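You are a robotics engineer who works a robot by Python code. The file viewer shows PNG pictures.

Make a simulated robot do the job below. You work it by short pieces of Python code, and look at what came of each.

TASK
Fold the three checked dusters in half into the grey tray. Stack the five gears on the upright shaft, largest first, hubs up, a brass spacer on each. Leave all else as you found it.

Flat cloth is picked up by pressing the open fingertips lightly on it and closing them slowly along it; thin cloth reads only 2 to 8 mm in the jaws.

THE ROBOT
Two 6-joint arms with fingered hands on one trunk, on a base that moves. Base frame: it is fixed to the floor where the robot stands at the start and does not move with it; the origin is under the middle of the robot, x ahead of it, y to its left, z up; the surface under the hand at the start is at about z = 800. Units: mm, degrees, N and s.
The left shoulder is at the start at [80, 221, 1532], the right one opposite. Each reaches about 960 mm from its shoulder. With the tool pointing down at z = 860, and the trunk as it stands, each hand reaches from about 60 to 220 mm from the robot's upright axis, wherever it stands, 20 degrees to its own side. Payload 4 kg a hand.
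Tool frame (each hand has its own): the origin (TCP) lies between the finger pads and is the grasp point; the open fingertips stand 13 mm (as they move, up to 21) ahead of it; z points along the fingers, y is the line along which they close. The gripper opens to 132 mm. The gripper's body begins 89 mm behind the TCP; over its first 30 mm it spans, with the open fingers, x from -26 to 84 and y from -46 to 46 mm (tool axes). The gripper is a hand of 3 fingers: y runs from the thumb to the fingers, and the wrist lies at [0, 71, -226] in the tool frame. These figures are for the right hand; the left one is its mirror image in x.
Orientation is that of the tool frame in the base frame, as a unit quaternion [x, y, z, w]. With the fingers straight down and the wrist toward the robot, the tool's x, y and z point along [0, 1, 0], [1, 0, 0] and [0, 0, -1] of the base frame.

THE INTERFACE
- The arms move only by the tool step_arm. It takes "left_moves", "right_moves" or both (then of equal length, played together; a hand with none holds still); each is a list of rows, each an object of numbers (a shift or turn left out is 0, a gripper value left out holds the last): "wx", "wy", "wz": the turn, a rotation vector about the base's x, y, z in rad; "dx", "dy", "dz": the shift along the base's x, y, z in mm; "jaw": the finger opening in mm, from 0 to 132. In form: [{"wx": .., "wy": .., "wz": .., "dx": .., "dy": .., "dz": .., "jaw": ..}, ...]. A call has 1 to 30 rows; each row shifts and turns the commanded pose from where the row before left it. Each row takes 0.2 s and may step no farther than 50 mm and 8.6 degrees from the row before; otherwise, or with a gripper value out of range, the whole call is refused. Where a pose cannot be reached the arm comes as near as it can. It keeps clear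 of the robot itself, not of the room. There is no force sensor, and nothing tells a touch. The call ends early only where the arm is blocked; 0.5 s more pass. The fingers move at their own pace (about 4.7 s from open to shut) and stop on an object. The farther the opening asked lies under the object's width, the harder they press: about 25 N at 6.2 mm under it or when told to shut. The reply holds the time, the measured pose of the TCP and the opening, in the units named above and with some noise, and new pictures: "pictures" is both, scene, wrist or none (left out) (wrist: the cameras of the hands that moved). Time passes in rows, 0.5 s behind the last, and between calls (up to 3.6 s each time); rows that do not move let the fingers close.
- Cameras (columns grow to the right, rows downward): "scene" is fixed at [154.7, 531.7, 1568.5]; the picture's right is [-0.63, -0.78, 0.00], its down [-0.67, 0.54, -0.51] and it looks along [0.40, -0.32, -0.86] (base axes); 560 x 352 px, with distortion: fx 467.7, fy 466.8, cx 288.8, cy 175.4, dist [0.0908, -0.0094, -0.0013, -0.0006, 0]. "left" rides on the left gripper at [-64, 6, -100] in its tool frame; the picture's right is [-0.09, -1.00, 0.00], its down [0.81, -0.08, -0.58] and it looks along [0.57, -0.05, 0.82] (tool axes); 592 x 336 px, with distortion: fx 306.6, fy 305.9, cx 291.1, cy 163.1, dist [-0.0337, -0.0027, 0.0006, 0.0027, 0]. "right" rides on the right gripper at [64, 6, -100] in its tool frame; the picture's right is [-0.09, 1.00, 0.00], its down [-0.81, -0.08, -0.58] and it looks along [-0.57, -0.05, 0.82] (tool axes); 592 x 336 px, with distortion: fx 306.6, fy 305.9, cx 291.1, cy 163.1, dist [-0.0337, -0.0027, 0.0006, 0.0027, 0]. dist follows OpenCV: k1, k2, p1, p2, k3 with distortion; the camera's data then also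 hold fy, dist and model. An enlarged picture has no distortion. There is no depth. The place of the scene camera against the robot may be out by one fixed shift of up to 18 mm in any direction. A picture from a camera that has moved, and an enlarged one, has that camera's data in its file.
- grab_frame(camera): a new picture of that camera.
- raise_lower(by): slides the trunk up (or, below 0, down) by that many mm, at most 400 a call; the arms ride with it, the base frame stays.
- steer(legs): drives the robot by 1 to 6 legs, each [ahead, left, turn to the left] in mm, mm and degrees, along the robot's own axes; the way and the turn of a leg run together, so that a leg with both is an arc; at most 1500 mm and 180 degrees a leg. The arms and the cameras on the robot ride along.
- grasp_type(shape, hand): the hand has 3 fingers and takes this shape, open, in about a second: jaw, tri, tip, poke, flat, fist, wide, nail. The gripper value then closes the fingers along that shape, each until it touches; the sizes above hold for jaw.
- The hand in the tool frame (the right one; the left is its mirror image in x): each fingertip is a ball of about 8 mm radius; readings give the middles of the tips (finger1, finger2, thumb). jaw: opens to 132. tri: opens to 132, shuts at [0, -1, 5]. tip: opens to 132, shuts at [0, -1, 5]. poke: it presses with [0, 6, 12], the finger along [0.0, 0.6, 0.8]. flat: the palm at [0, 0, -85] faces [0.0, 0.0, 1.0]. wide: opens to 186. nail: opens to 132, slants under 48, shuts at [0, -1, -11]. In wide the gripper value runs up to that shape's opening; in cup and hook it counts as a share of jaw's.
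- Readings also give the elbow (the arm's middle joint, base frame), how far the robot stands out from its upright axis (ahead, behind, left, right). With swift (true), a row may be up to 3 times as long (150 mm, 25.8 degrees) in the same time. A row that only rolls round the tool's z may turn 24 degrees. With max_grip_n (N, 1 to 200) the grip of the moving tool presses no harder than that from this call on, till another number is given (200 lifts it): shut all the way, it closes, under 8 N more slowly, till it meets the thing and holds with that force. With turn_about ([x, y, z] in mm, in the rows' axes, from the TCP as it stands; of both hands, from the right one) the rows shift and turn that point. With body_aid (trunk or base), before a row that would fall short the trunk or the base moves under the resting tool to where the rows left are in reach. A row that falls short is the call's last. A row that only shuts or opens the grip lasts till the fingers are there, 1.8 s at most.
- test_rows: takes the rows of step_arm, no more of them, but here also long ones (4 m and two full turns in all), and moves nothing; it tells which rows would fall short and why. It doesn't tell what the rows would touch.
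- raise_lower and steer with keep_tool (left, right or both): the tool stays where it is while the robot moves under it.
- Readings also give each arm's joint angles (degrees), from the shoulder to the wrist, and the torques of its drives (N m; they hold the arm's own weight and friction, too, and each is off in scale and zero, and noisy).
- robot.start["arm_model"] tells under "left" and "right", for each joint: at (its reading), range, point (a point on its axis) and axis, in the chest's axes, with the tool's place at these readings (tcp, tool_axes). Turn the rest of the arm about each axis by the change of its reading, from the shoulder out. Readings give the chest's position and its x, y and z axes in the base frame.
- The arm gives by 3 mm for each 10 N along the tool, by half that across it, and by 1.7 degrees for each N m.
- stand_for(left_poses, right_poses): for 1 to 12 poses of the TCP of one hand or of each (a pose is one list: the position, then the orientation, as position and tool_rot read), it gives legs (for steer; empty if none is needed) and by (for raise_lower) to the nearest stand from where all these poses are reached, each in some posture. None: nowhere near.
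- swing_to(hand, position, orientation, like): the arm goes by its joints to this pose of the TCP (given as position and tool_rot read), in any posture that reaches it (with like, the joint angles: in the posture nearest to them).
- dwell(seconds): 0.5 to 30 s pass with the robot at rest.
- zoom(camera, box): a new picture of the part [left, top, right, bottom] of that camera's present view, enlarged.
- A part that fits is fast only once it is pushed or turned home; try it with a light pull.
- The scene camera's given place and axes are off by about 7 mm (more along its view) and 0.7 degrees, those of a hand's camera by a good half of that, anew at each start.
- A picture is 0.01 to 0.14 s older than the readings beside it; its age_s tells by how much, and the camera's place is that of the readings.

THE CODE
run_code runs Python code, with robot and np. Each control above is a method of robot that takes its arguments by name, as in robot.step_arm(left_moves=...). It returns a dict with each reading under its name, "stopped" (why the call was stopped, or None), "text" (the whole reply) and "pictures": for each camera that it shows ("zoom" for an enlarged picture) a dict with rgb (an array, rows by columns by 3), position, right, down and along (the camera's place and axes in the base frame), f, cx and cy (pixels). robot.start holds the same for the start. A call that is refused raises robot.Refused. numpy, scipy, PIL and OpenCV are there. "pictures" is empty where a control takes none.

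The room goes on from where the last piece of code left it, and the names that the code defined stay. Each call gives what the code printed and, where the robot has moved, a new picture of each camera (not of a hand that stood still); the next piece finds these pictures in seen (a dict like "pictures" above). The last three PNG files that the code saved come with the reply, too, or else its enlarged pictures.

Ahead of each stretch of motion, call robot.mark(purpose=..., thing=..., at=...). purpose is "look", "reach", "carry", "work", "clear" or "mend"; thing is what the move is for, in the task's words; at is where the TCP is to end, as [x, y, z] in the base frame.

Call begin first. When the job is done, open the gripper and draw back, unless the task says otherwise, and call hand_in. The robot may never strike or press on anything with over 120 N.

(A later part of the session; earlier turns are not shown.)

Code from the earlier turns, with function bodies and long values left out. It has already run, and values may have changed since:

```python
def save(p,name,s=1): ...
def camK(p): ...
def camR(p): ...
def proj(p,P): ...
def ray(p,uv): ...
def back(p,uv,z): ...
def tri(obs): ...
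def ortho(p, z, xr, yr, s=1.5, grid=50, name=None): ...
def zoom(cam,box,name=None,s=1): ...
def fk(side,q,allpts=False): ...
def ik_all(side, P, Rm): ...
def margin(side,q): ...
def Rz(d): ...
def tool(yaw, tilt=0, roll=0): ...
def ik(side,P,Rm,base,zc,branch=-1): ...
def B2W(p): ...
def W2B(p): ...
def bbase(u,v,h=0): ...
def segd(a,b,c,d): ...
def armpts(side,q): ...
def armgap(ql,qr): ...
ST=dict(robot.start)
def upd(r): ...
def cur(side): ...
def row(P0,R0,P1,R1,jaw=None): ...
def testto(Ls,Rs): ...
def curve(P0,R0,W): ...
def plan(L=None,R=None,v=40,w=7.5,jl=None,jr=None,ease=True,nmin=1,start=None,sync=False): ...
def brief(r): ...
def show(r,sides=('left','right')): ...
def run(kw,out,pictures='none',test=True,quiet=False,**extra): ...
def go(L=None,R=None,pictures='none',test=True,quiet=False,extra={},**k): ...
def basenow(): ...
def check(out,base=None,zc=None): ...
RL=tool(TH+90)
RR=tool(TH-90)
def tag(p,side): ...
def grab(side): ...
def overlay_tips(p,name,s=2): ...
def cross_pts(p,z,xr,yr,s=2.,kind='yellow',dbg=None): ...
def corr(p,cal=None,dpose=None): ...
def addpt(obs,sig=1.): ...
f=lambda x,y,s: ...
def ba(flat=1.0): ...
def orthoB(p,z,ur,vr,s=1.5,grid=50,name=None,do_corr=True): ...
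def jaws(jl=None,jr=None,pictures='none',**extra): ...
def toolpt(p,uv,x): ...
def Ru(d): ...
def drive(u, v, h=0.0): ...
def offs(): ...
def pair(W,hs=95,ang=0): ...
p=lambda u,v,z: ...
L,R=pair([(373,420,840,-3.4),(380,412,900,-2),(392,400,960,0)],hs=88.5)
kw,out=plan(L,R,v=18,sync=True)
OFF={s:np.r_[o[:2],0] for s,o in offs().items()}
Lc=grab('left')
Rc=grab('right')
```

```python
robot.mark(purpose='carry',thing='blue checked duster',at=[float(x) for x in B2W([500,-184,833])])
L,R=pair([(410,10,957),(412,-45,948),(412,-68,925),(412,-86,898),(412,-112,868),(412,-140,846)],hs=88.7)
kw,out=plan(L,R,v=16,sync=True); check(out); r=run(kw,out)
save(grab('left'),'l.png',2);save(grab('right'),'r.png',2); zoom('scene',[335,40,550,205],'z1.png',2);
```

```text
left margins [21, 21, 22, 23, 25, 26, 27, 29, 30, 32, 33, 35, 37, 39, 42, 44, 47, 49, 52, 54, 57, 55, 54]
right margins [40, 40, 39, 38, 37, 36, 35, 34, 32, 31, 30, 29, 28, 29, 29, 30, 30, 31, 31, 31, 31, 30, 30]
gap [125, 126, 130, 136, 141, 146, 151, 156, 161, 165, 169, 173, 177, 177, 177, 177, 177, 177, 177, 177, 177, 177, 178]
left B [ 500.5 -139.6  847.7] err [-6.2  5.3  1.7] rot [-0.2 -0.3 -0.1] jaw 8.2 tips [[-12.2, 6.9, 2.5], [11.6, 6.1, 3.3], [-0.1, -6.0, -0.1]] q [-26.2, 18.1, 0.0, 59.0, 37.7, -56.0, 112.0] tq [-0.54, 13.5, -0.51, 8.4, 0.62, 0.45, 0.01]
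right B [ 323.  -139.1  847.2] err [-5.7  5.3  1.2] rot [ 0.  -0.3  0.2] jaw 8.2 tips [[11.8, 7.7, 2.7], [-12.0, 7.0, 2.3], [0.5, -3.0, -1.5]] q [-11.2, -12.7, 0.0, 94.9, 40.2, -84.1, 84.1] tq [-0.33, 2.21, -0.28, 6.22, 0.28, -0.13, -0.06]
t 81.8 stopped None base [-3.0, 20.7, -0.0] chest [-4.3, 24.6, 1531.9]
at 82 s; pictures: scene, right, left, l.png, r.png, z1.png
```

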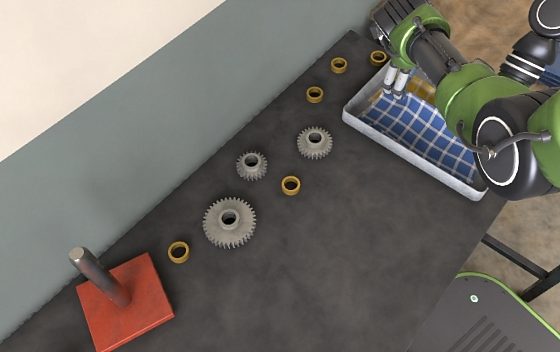

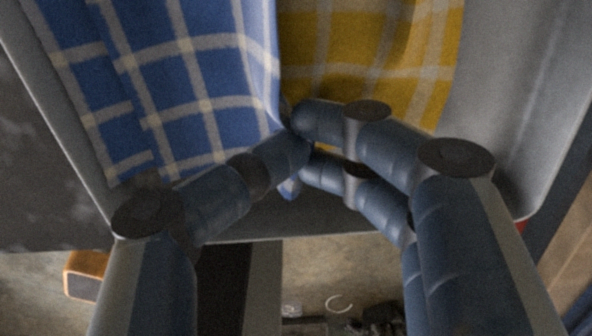

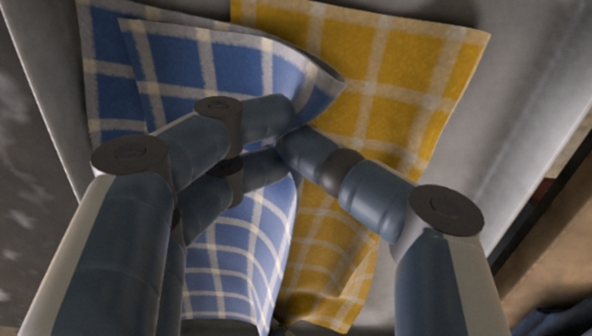

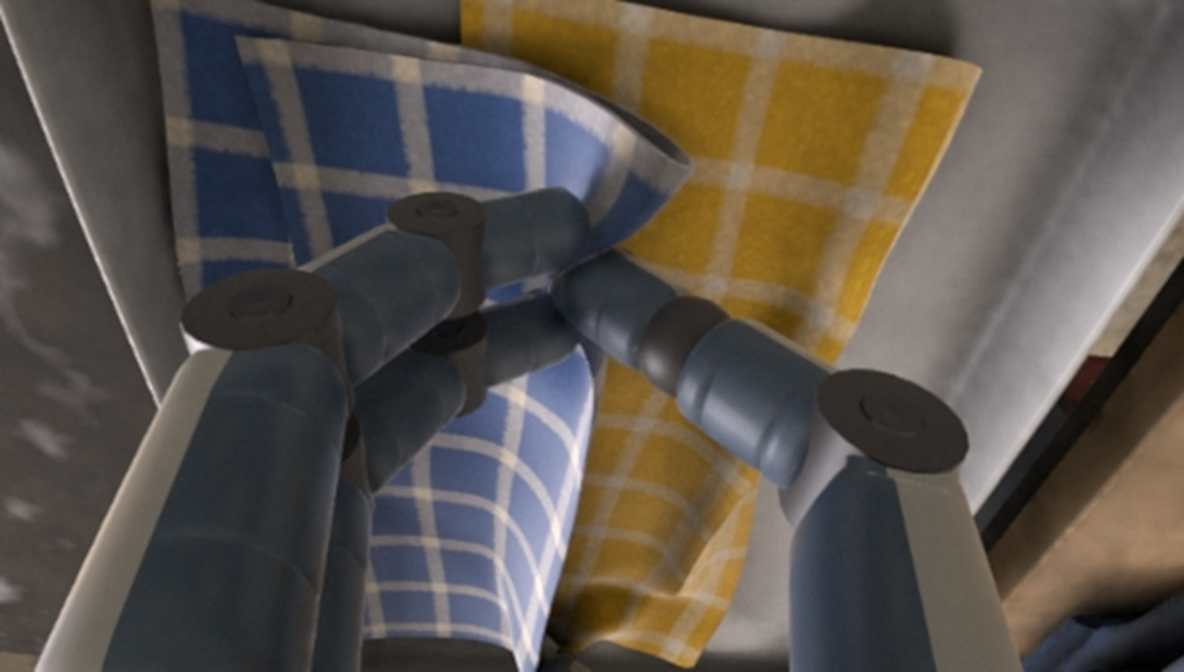

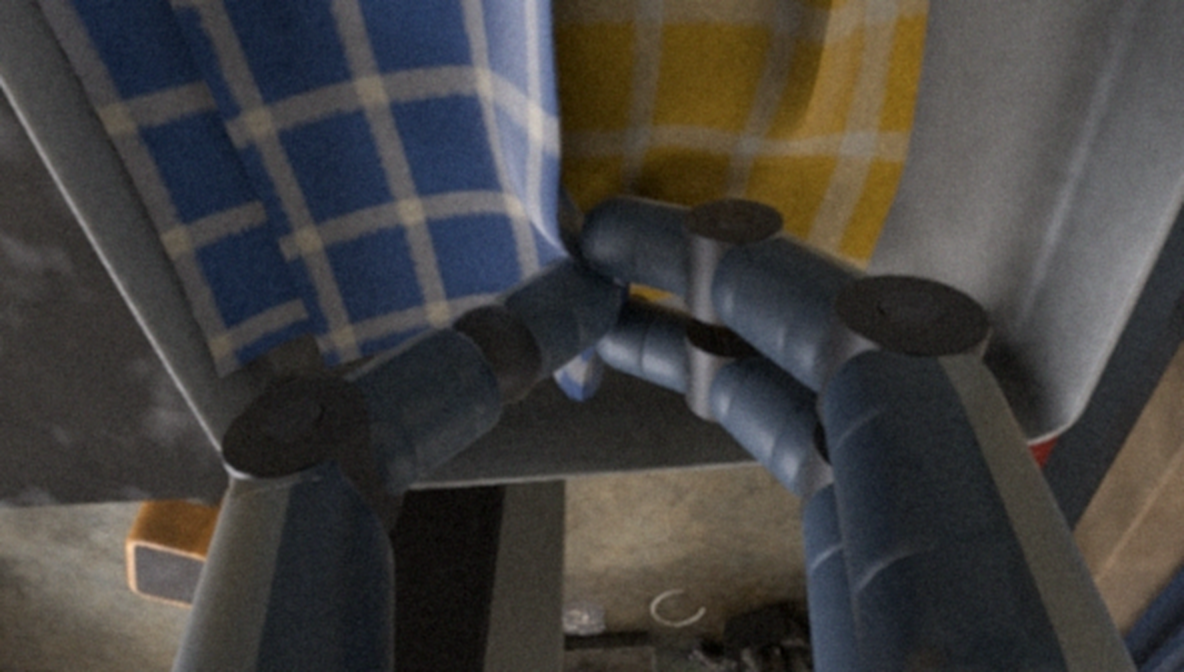

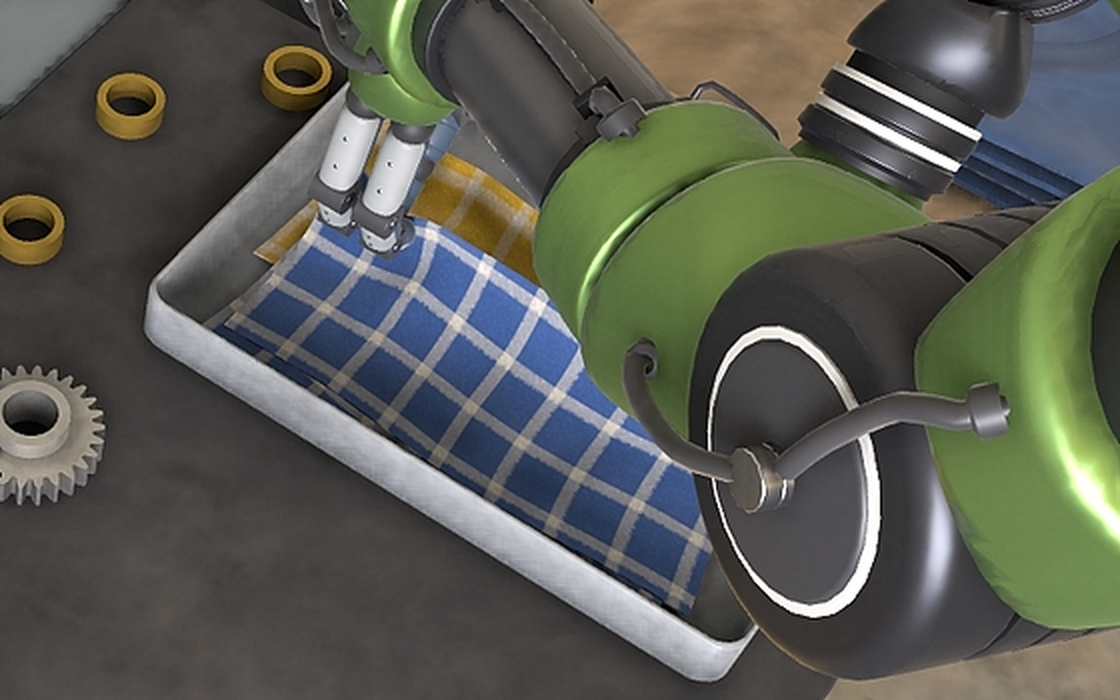

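```python
L,R=pair([(412,-155,834),(412,-165,830)],hs=88.7)
r=go(L,R,v=8,sync=True)
robot.mark(purpose='clear',thing='blue checked duster',at=[float(x) for x in B2W([500,-150,905])])
r=jaws([28],[28])
L,R=pair([(412,-172,838),(412,-188,856),(412,-180,885),(405,-130,910)],hs=88.7)
r=go(L,R,v=18,sync=True,jl=lambda t:28 if t<.5 else 58,jr=lambda t:28 if t<.5 else 58)
Lc=grab('left');Rc=grab('right');Zs=tag(zoom('scene',[335,40,550,205],'z1.png',2),'scene')
a=orthoB(Lc,810,(240,580),(-280,-20),2);b=orthoB(Rc,810,(240,580),(-280,-20),2);c=orthoB(Zs,810,(240,580),(-280,-20),2); save(np.hstack([a,b,c]),'o.png')
```

```text
left B [ 500.5 -164.6  831.7] err [-6.1  5.3  1.7] rot [-0.2 -0.3 -0.1] jaw 8.2 tips [[-12.2, 6.9, 2.5], [11.6, 6.1, 3.3], [-0.1, -6.0, -0.1]] q [-28.5, 22.8, 0.0, 49.1, 39.6, -50.5, 110.0] tq [-0.6, 14.87, -0.29, 7.93, 0.52, 0.26, 0.03]
right B [ 323.2 -164.   831.1] err [-5.5  5.4  1.1] rot [ 0.  -0.3  0.2] jaw 8.2 tips [[11.8, 7.7, 2.7], [-12.0, 7.0, 2.3], [0.5, -3.0, -1.5]] q [-6.3, -11.8, 0.0, 91.3, 39.9, -85.2, 78.7] tq [-0.63, 2.67, -0.52, 6.62, 0.34, -0.14, -0.09]
t 84.0 stopped None base [-3.0, 20.7, -0.0] chest [-4.2, 24.4, 1531.9]
left B [ 500.6 -164.6  831.8] err [-6.   5.3  1.8] rot [-0.2 -0.3 -0.1] jaw 28.6 tips [[-12.2, 21.6, 5.5], [12.5, 22.6, 5.3], [-0.4, -23.7, 5.0]] q [-28.5, 22.8, 0.0, 49.1, 39.6, -50.5, 110.0] tq [-0.74, 15.09, -0.32, 7.83, 0.51, 0.19, 0.04]
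right B [ 323.1 -164.   831.1] err [-5.6  5.4  1.1] rot [ 0.  -0.3  0.2] jaw 28.9 tips [[11.2, 21.7, 5.2], [-11.5, 22.0, 4.9], [0.2, -23.2, 3.8]] q [-6.3, -11.8, 0.0, 91.3, 39.9, -85.2, 78.7] tq [-1.0, 2.93, -0.4, 6.64, 0.43, -0.05, -0.11]
t 85.0 stopped None base [-3.0, 20.7, -0.0] chest [-4.2, 24.4, 1531.9]
left B [ 493.3 -129.4  912.3] err [-6.3  5.4  2.3] rot [-0.2 -0.3 -0.1] jaw 57.5 tips [[-11.9, 37.2, 5.1], [12.1, 36.4, 5.4], [-0.9, -38.3, 4.8]] q [-25.7, 13.3, 0.0, 76.8, 33.8, -66.8, 120.1] tq [-0.59, 12.06, -0.58, 8.7, 0.51, 0.22, 0.06]
right B [ 315.9 -128.7  910.8] err [-5.9  5.6  0.8] rot [-0.1 -0.4  0.2] jaw 57.5 tips [[12.2, 37.2, 4.2], [-12.0, 37.4, 4.7], [0.1, -38.0, 3.3]] q [-13.4, -15.2, 0.0, 107.7, 39.9, -90.7, 92.5] tq [-0.69, 2.05, -0.13, 7.02, 0.45, -0.02, -0.02]
t 87.6 stopped None base [-3.0, 20.7, -0.0] chest [-4.5, 24.5, 1531.9]
at 88 s; pictures: scene, right, left, z1.png, o.png
```

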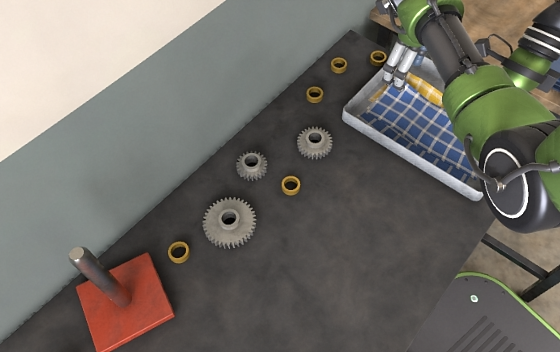

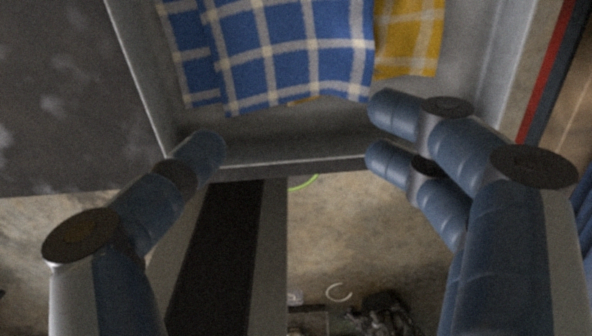

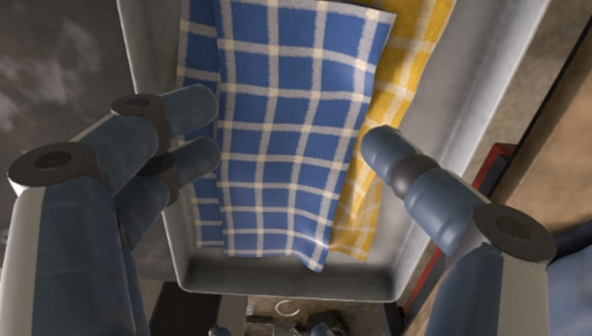

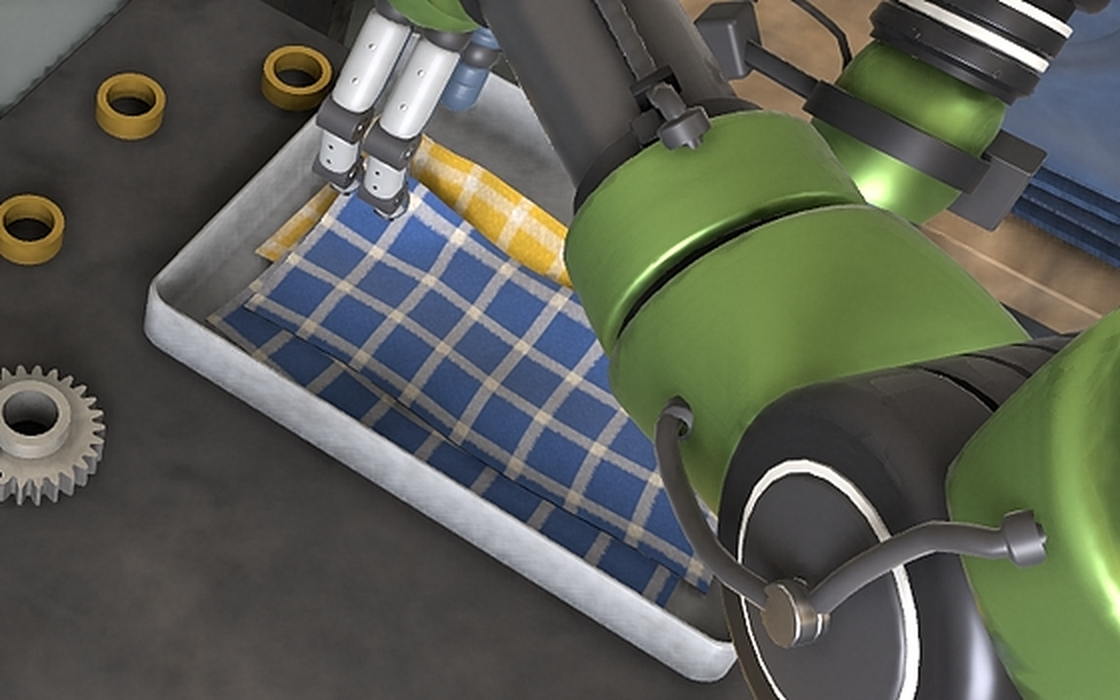

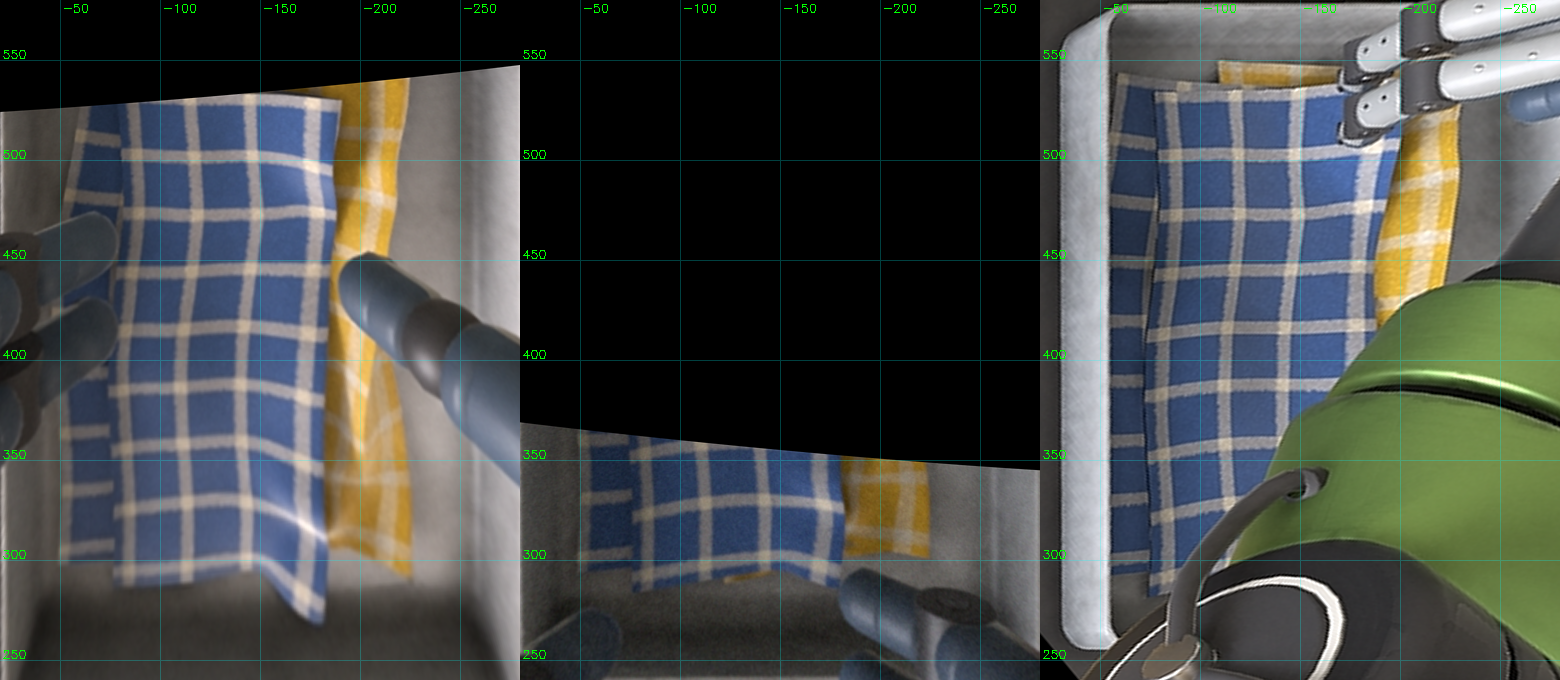

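```python
OFF={s:o for s,o in offs().items()}; OFF['left'][2]=1.8; OFF['right'][2]=1.1
TL=Ru(-14)@RL; TR=Ru(-14)@RR
def tipto(side,T,tip,u,v,z): return (B2W([u,v,z])-T@np.array(tip,float)-OFF[side],T)
tl=[0,58,5]; tr=[0,-59,4]
robot.mark(purpose='work',thing='blue checked duster',at=[float(x) for x in tipto('left',TL,tl,488,-68,815)[0]])
kw,out=plan([tipto('left',TL,tl,488,-90,860),tipto('left',TL,tl,488,-90,826)],[tipto('right',TR,tr,335,-85,860),tipto('right',TR,tr,335,-85,826)],v=14,jl=100,jr=100,nmin=8)
check(out); r=run(kw,out)
r=go([tipto('left',TL,tl,488,-90,814.3)],[tipto('right',TR,tr,335,-85,814.3)],v=5)
save(grab('left'),'l.png',2);save(grab('right'),'r.png',2)
```

```text
left margins [48, 49, 50, 53, 55, 57, 58, 60, 58, 57]
right margins [23, 24, 24, 25, 27, 29, 31, 33, 34, 35]
gap [177, 175, 169, 162, 156, 153, 153, 153, 153, 153]
left B [ 488.  -144.8  845.2] err [-6.4  5.7  2.1] rot [ 0.2 -0.2 -0.1] jaw 99.6 tips [[-12.4, 57.9, 5.2], [12.0, 58.0, 5.6], [-0.1, -59.5, 4.1]] q [-22.5, 12.9, 0.0, 61.8, 56.2, -53.6, 97.2] tq [-0.41, 12.4, -0.37, 7.96, 0.84, 0.17, 0.02]
right B [ 334.9 -140.8  843.9] err [-6.1  6.   0.8] rot [-0.1 -0.1  0.2] jaw 99.6 tips [[12.6, 58.5, 4.6], [-11.3, 58.1, 5.8], [0.1, -58.9, 3.9]] q [-21.6, -10.3, 0.0, 94.0, 25.9, -79.9, 95.8] tq [-0.64, 3.95, -0.13, 6.77, 0.19, 0.07, -0.11]
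t 89.9 stopped None base [-3.0, 20.7, -0.0] chest [-4.4, 24.9, 1531.9]
left B [ 488.2 -145.   834.2] err [-6.1  5.5  2.8] rot [ 0.3 -0.2 -0.1] jaw 99.6 tips [[-12.4, 57.9, 5.2], [12.0, 58.0, 5.6], [-0.1, -59.5, 4.1]] q [-22.5, 13.9, 0.0, 58.4, 57.6, -52.2, 94.8] tq [-1.44, 12.54, -0.38, 7.73, 0.59, 0.2, 0.06]
right B [ 335.3 -140.8  833.4] err [-5.7  6.1  2. ] rot [ 0.  -0.2  0.3] jaw 99.6 tips [[12.6, 58.5, 4.6], [-11.3, 58.1, 5.8], [0.1, -58.9, 3.9]] q [-21.5, -9.9, 0.0, 91.8, 26.2, -78.3, 94.8] tq [-0.67, 3.61, -0.6, 5.67, 0.17, 0.15, -0.08]
t 91.0 stopped None base [-3.0, 20.7, -0.0] chest [-4.7, 24.8, 1532.0]
at 91 s; pictures: scene, right, left, l.png, r.png
```

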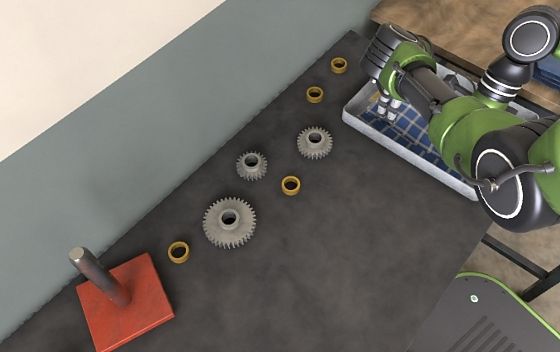

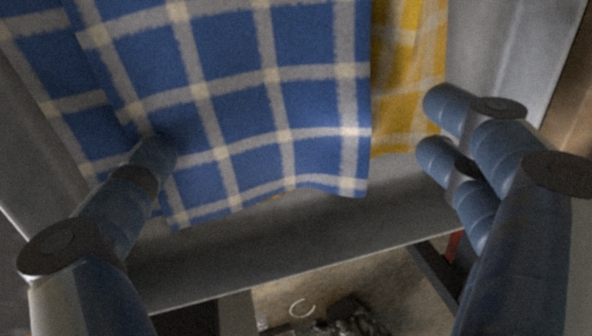

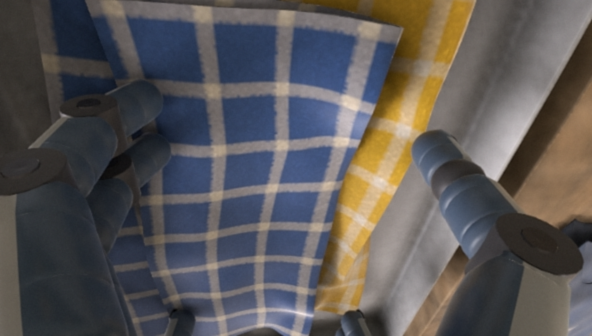

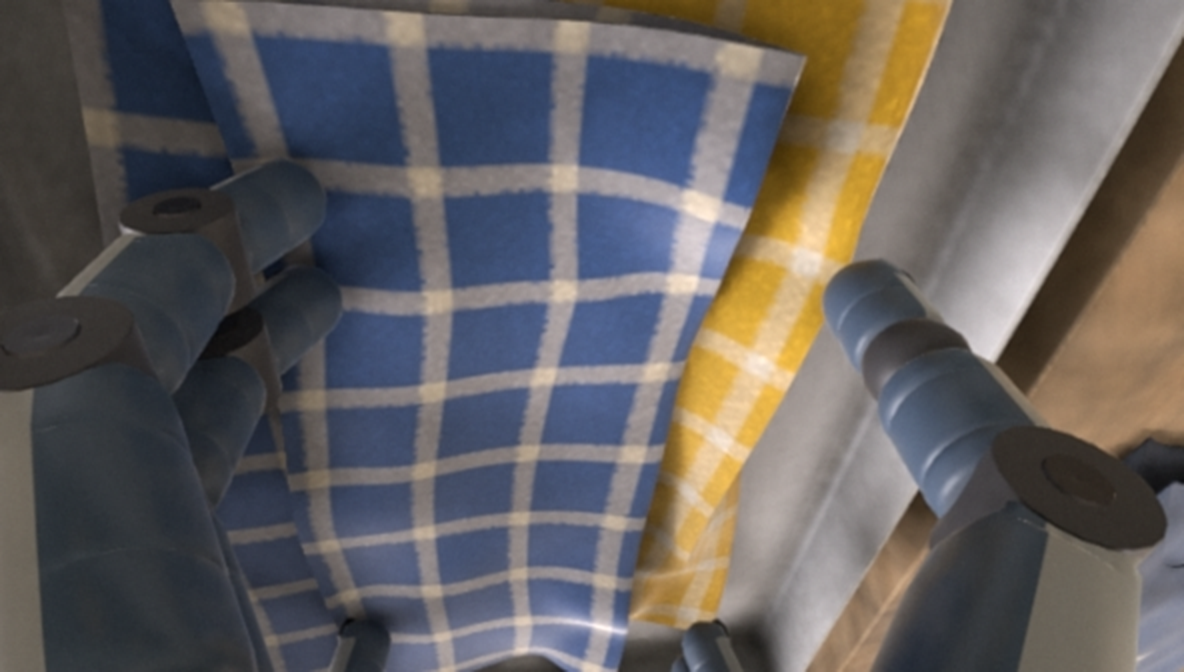

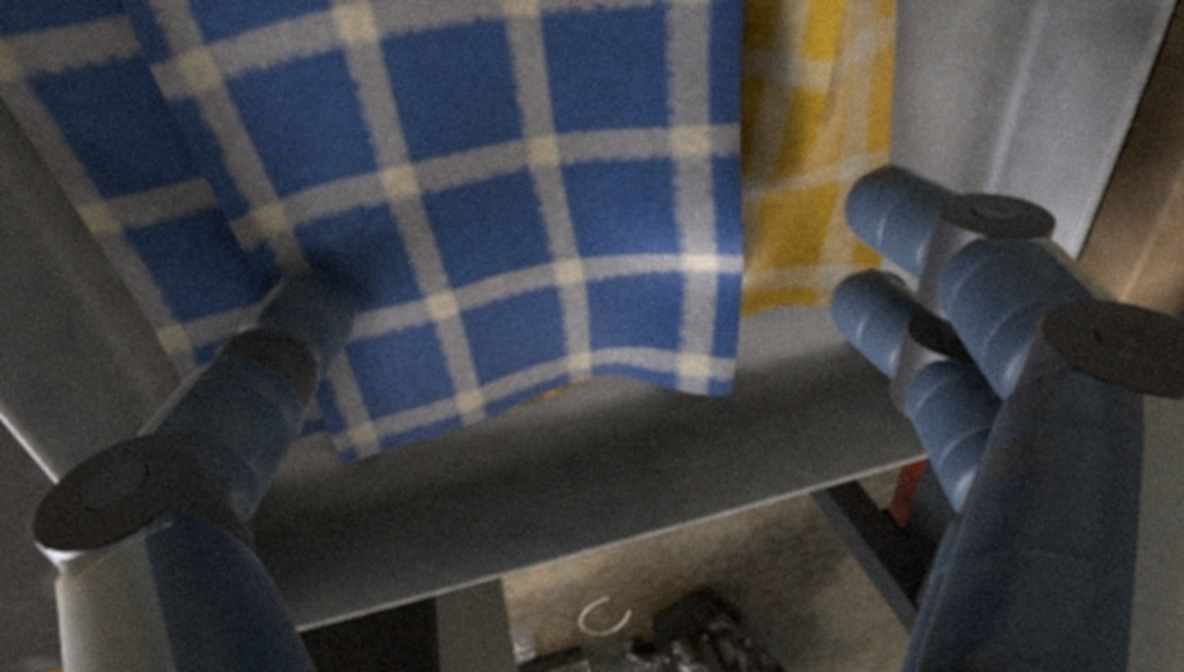

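```python
r=go([tipto('left',TL,tl,488,-79,814)],[tipto('right',TR,tr,336,-73,814)],v=4)
Lc=grab('left');Rc=grab('right')
a=orthoB(Lc,807,(240,580),(-280,-20),2);b=orthoB(Rc,807,(240,580),(-280,-20),2); save(np.hstack([a,b]),'o.png')
```

```text
left B [ 488.4 -134.   833.9] err [-5.9  5.5  2.8] rot [ 0.4 -0.2 -0.1] jaw 100.0 tips [[-12.4, 57.9, 5.2], [12.0, 58.0, 5.6], [-0.1, -59.5, 4.1]] q [-21.3, 12.8, 0.0, 60.0, 57.3, -53.4, 94.5] tq [-0.15, 9.97, -0.14, 6.93, 0.45, -0.05, 0.02]
right B [ 336.4 -128.9  833.8] err [-5.7  6.1  2.7] rot [ 0.3 -0.1  0.2] jaw 102.3 tips [[12.6, 58.5, 4.6], [-11.3, 58.1, 5.8], [0.2, -59.5, 5.6]] q [-23.6, -9.5, 0.0, 91.4, 26.2, -77.4, 96.7] tq [-0.73, 2.18, -0.4, 5.7, 0.2, -0.09, -0.08]
t 92.7 stopped None base [-3.0, 20.7, -0.0] chest [-4.8, 24.6, 1532.0]
at 93 s; pictures: scene, right, left, o.png
```

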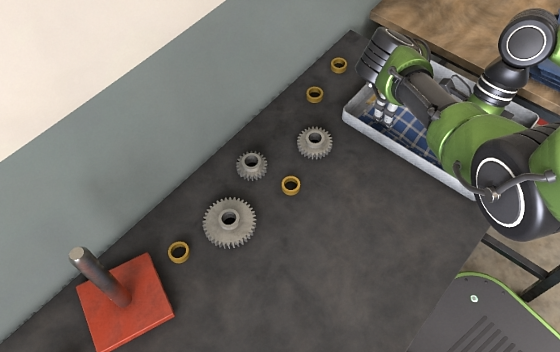

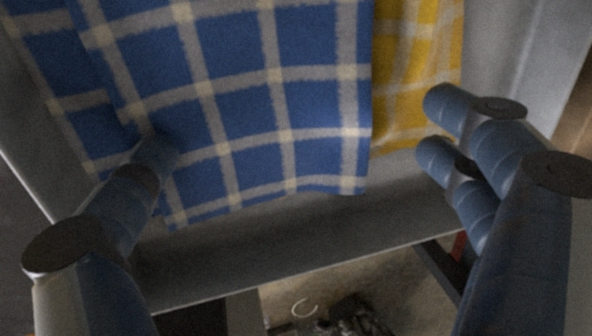

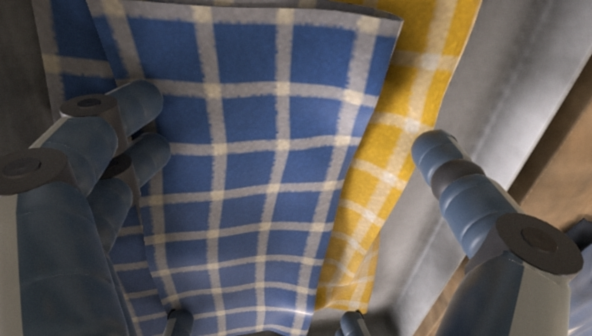

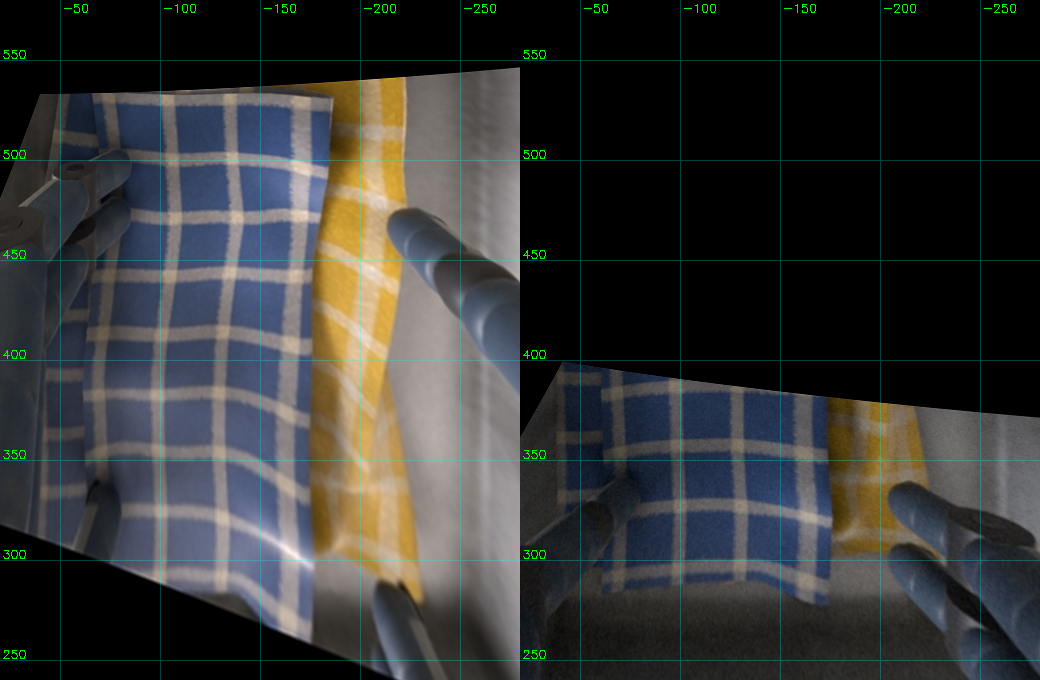

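```python
print('floor thing',W2B(back(corr(tag(seen['right'],'right')),[(10,300)],0)))
robot.mark(purpose='reach',thing='red checked duster',at=[float(x) for x in B2W([466,695,815])])
OFF={s:np.r_[o[:2],0] for s,o in offs().items()}
L,R=pair([(440,125,910)],hs=86)
kw,out=plan([tipto('left',TL,tl,488,-80,850),(B2W([505,-70,900])-OFF['left'],RL)]+L,[tipto('right',TR,tr,336,-75,850),(B2W([340,-70,900])-OFF['right'],RR)]+R,v=35,jl=58,jr=58,sync=True)
check(out); r=run(kw,out)
r=drive(-85,590,0.0)
Lc=grab('left');Rc=grab('right')
a=orthoB(Lc,800.4,(200,540),(520,1000),2);b=orthoB(Rc,800.4,(200,540),(520,1000),2); save(np.vstack([a,b]),'o.png')
Zs=tag(zoom('scene',[335,40,550,205],'z1.png',2),'scene')
```

```text
floor thing [[-625.4  944.2   -0. ]]
left margins [55, 58, 59, 56, 50, 45, 42, 39, 36, 34, 31, 28, 27, 26]
right margins [37, 36, 33, 30, 30, 31, 34, 36, 38, 40, 43, 45, 46, 47]
gap [152, 152, 152, 153, 159, 165, 168, 171, 165, 158, 148, 138, 132, 129]
left B [526.2 126.  911.9] err [-5.9  6.5  1.9] rot [-0.1 -0.2 -0.3] jaw 57.1 tips [[-12.8, 37.0, 4.3], [12.1, 35.7, 4.8], [0.2, -38.4, 4.5]] q [7.5, 3.4, 0.0, 89.4, 40.0, -89.4, 94.5] tq [-0.85, 9.1, -0.56, 8.06, 0.77, 0.08, 0.0]
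right B [353.7 124.2 910.6] err [-5.8  5.3  0.6] rot [-0.2 -0.3  0.2] jaw 58.1 tips [[12.2, 37.3, 5.0], [-11.9, 37.1, 4.9], [-0.1, -38.3, 3.8]] q [-50.9, 4.8, 0.0, 87.5, 32.2, -68.1, 123.2] tq [-0.78, 8.33, -0.5, 7.85, 0.21, 0.19, -0.08]
t 96.7 stopped None base [-3.0, 20.7, -0.0] chest [-4.4, 26.3, 1531.9]
left B [442.6 690.4 911.9] err [-0.5  4.4  1.9] rot [-0.2 -0.3 -0.2] jaw 57.1 tips [[-12.8, 37.0, 4.3], [12.1, 35.7, 4.8], [0.2, -38.4, 4.5]] q [7.5, 3.3, 0.0, 89.5, 40.0, -89.4, 94.5] tq [-0.85, 9.97, -0.3, 8.01, 0.7, 0.12, -0.03]
right B [270.6 689.8 911.2] err [0.1 3.2 1.2] rot [-0.3 -0.3  0.3] jaw 58.1 tips [[12.2, 37.3, 5.0], [-11.9, 37.1, 4.9], [-0.1, -38.3, 3.8]] q [-51.0, 4.8, 0.0, 87.6, 32.1, -68.1, 123.2] tq [-0.61, 7.81, -0.36, 6.85, 0.29, 0.29, -0.08]
t 100.6 stopped None base [-205.2, 562.4, -0.4] chest [-200.6, 565.0, 1531.9]
base in bench axes [-87.9 592.2   0. ] -0.4
at 101 s; pictures: scene, right, left, o.png, z1.png
```

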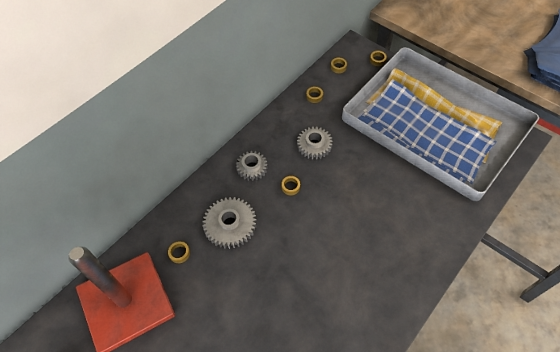

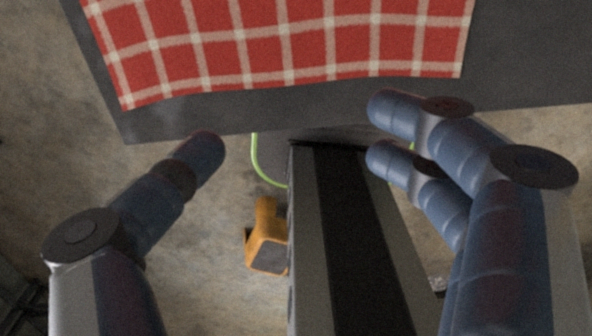

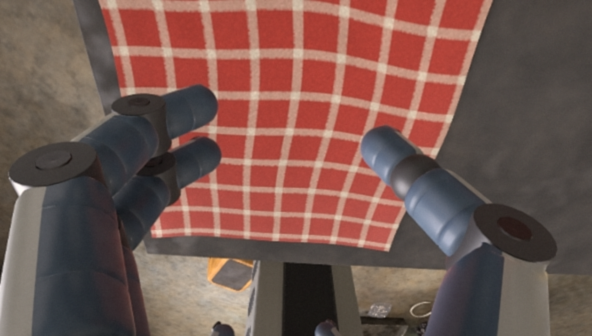

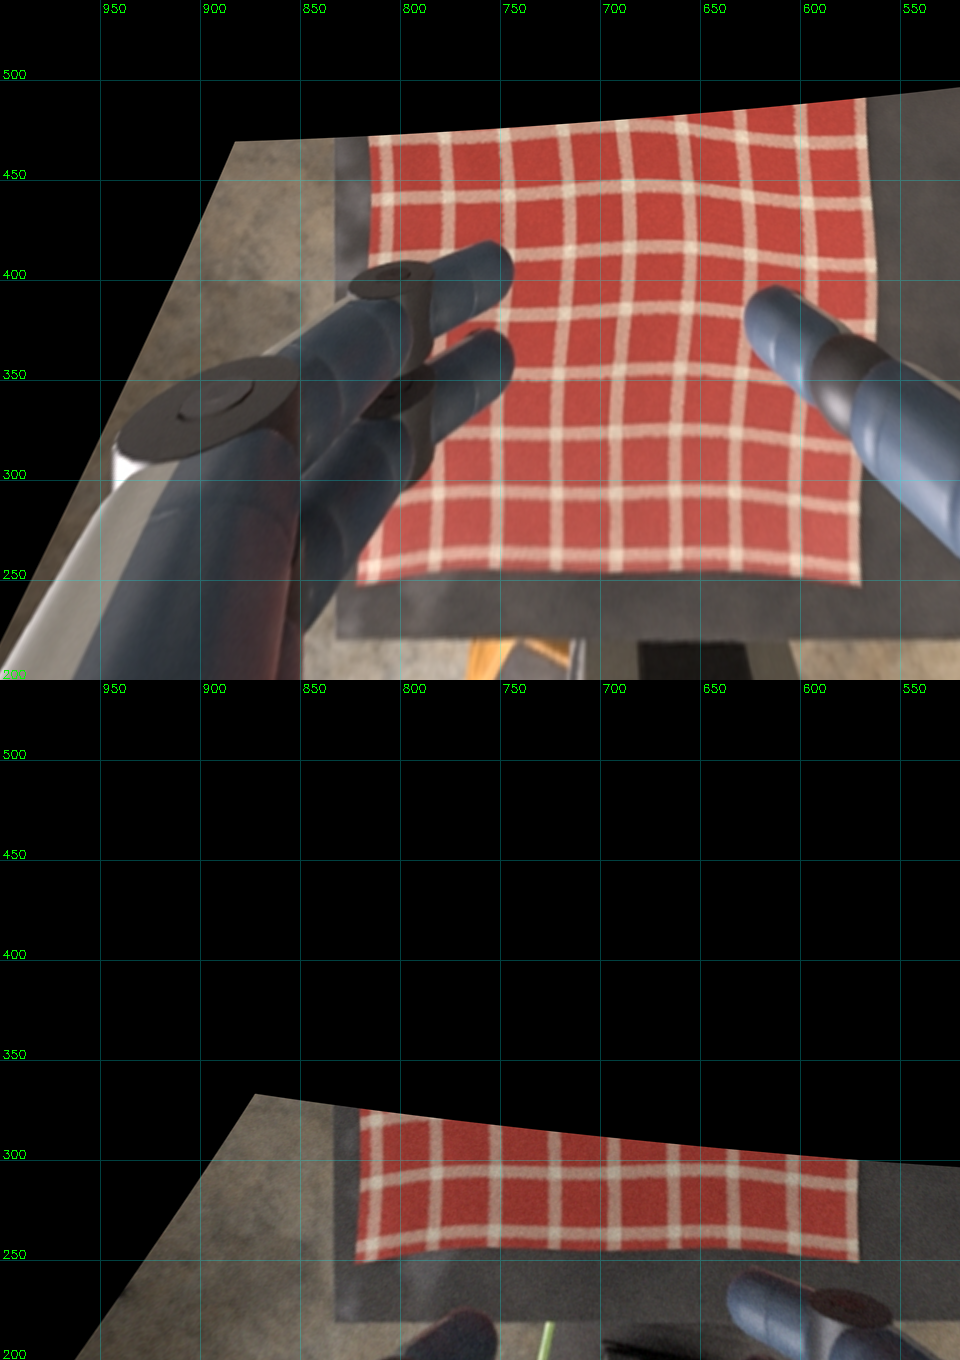

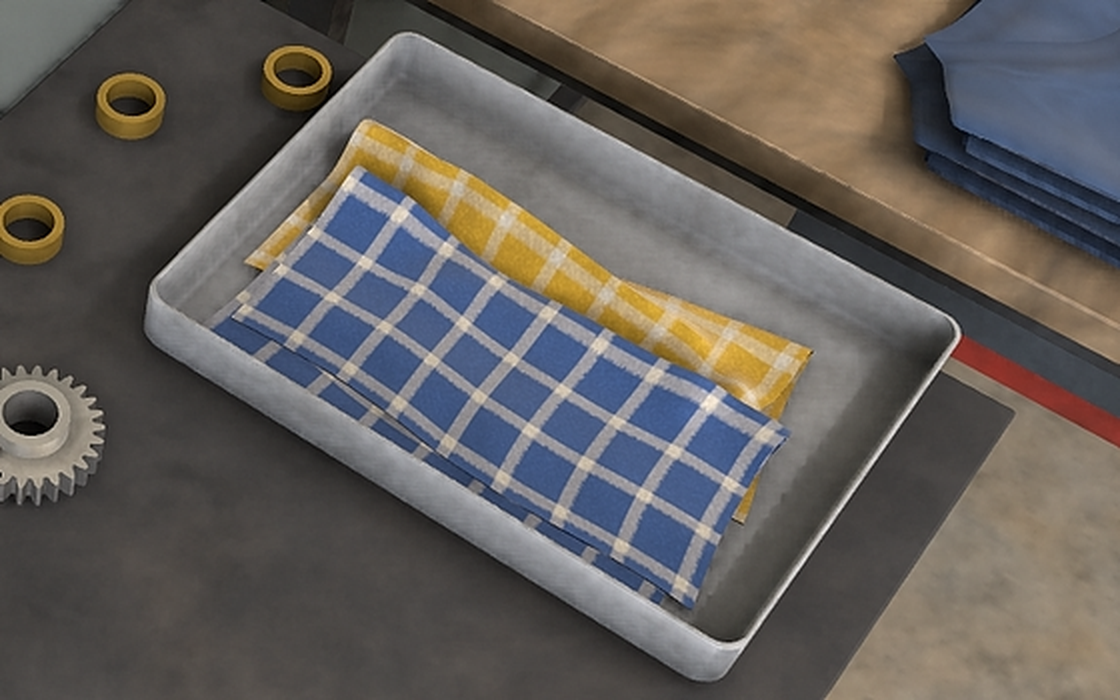

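```python
OFF={s:np.r_[o[:2],0] for s,o in offs().items()}
L,R=pair([(381,691.5,860),(381,691.5,822),(381,691.5,809.7)],hs=85,ang=-1.7)
kw,out=plan(L,R,v=18,sync=True); check(out)
r=run(kw,out)
robot.mark(purpose='work',thing='red checked duster',at=[float(x) for x in B2W([466,690,815])])
save(np.vstack([grab('left')['rgb'],grab('right')['rgb']]),'l0.png',1.5)
js=[53,48,43,38,33,28]
r=jaws(js,js)
save(grab('left'),'l.png',2);save(grab('right'),'r.png',2)
```

```text
left margins [26, 26, 27, 29, 31, 33, 35, 38, 39, 40]
right margins [47, 47, 48, 51, 53, 55, 58, 58, 58, 57]
gap [129, 129, 130, 133, 136, 141, 146, 151, 154, 156]
left B [466.6 688.1 814.5] err [0.3 3.7 4.8] rot [ 0.6 -0.2 -0.1] jaw 57.5 tips [[-12.8, 37.0, 4.3], [11.9, 37.2, 5.5], [0.2, -38.4, 4.5]] q [7.3, 11.4, 0.0, 62.6, 40.9, -75.7, 81.5] tq [-1.39, 8.12, -0.37, 5.69, 0.45, 0.06, 0.04]
right B [296.9 693.9 814.2] err [1.  3.2 4.5] rot [-0.3 -0.3  0.3] jaw 58.8 tips [[12.2, 37.3, 5.0], [-12.4, 38.5, 4.9], [-0.1, -38.3, 3.8]] q [-49.4, 12.7, 0.0, 60.7, 38.4, -52.8, 110.6] tq [0.34, 6.66, -0.33, 4.09, -0.13, 0.19, -0.12]
t 103.0 stopped None base [-205.2, 562.4, -0.4] chest [-201.2, 563.3, 1532.2]
left B [466.6 688.4 813.2] err [0.2 4.  3.5] rot [-0.2 -0.4 -0.1] jaw 16.7 tips [[-12.7, 13.1, 3.0], [12.0, 12.0, 3.4], [-0.2, -11.9, 1.8]] q [7.7, 11.3, 0.0, 62.4, 41.6, -75.8, 80.8] tq [-1.33, 9.47, -0.64, 6.57, 0.47, -0.05, 0.06]
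right B [296.5 693.1 812.2] err [0.8 2.4 2.5] rot [-0.2 -0.1  0.4] jaw 15.6 tips [[12.1, 10.2, 2.8], [-11.9, 10.0, 3.2], [-0.2, -10.5, 1.2]] q [-49.3, 12.5, 0.0, 60.6, 38.8, -52.6, 110.1] tq [-1.19, 8.04, -0.34, 6.05, 0.19, -0.04, -0.04]
t 107.4 stopped None base [-205.2, 562.4, -0.4] chest [-200.3, 563.6, 1532.0]
at 108 s; pictures: scene, right, left, l0.png, l.png, r.png
```

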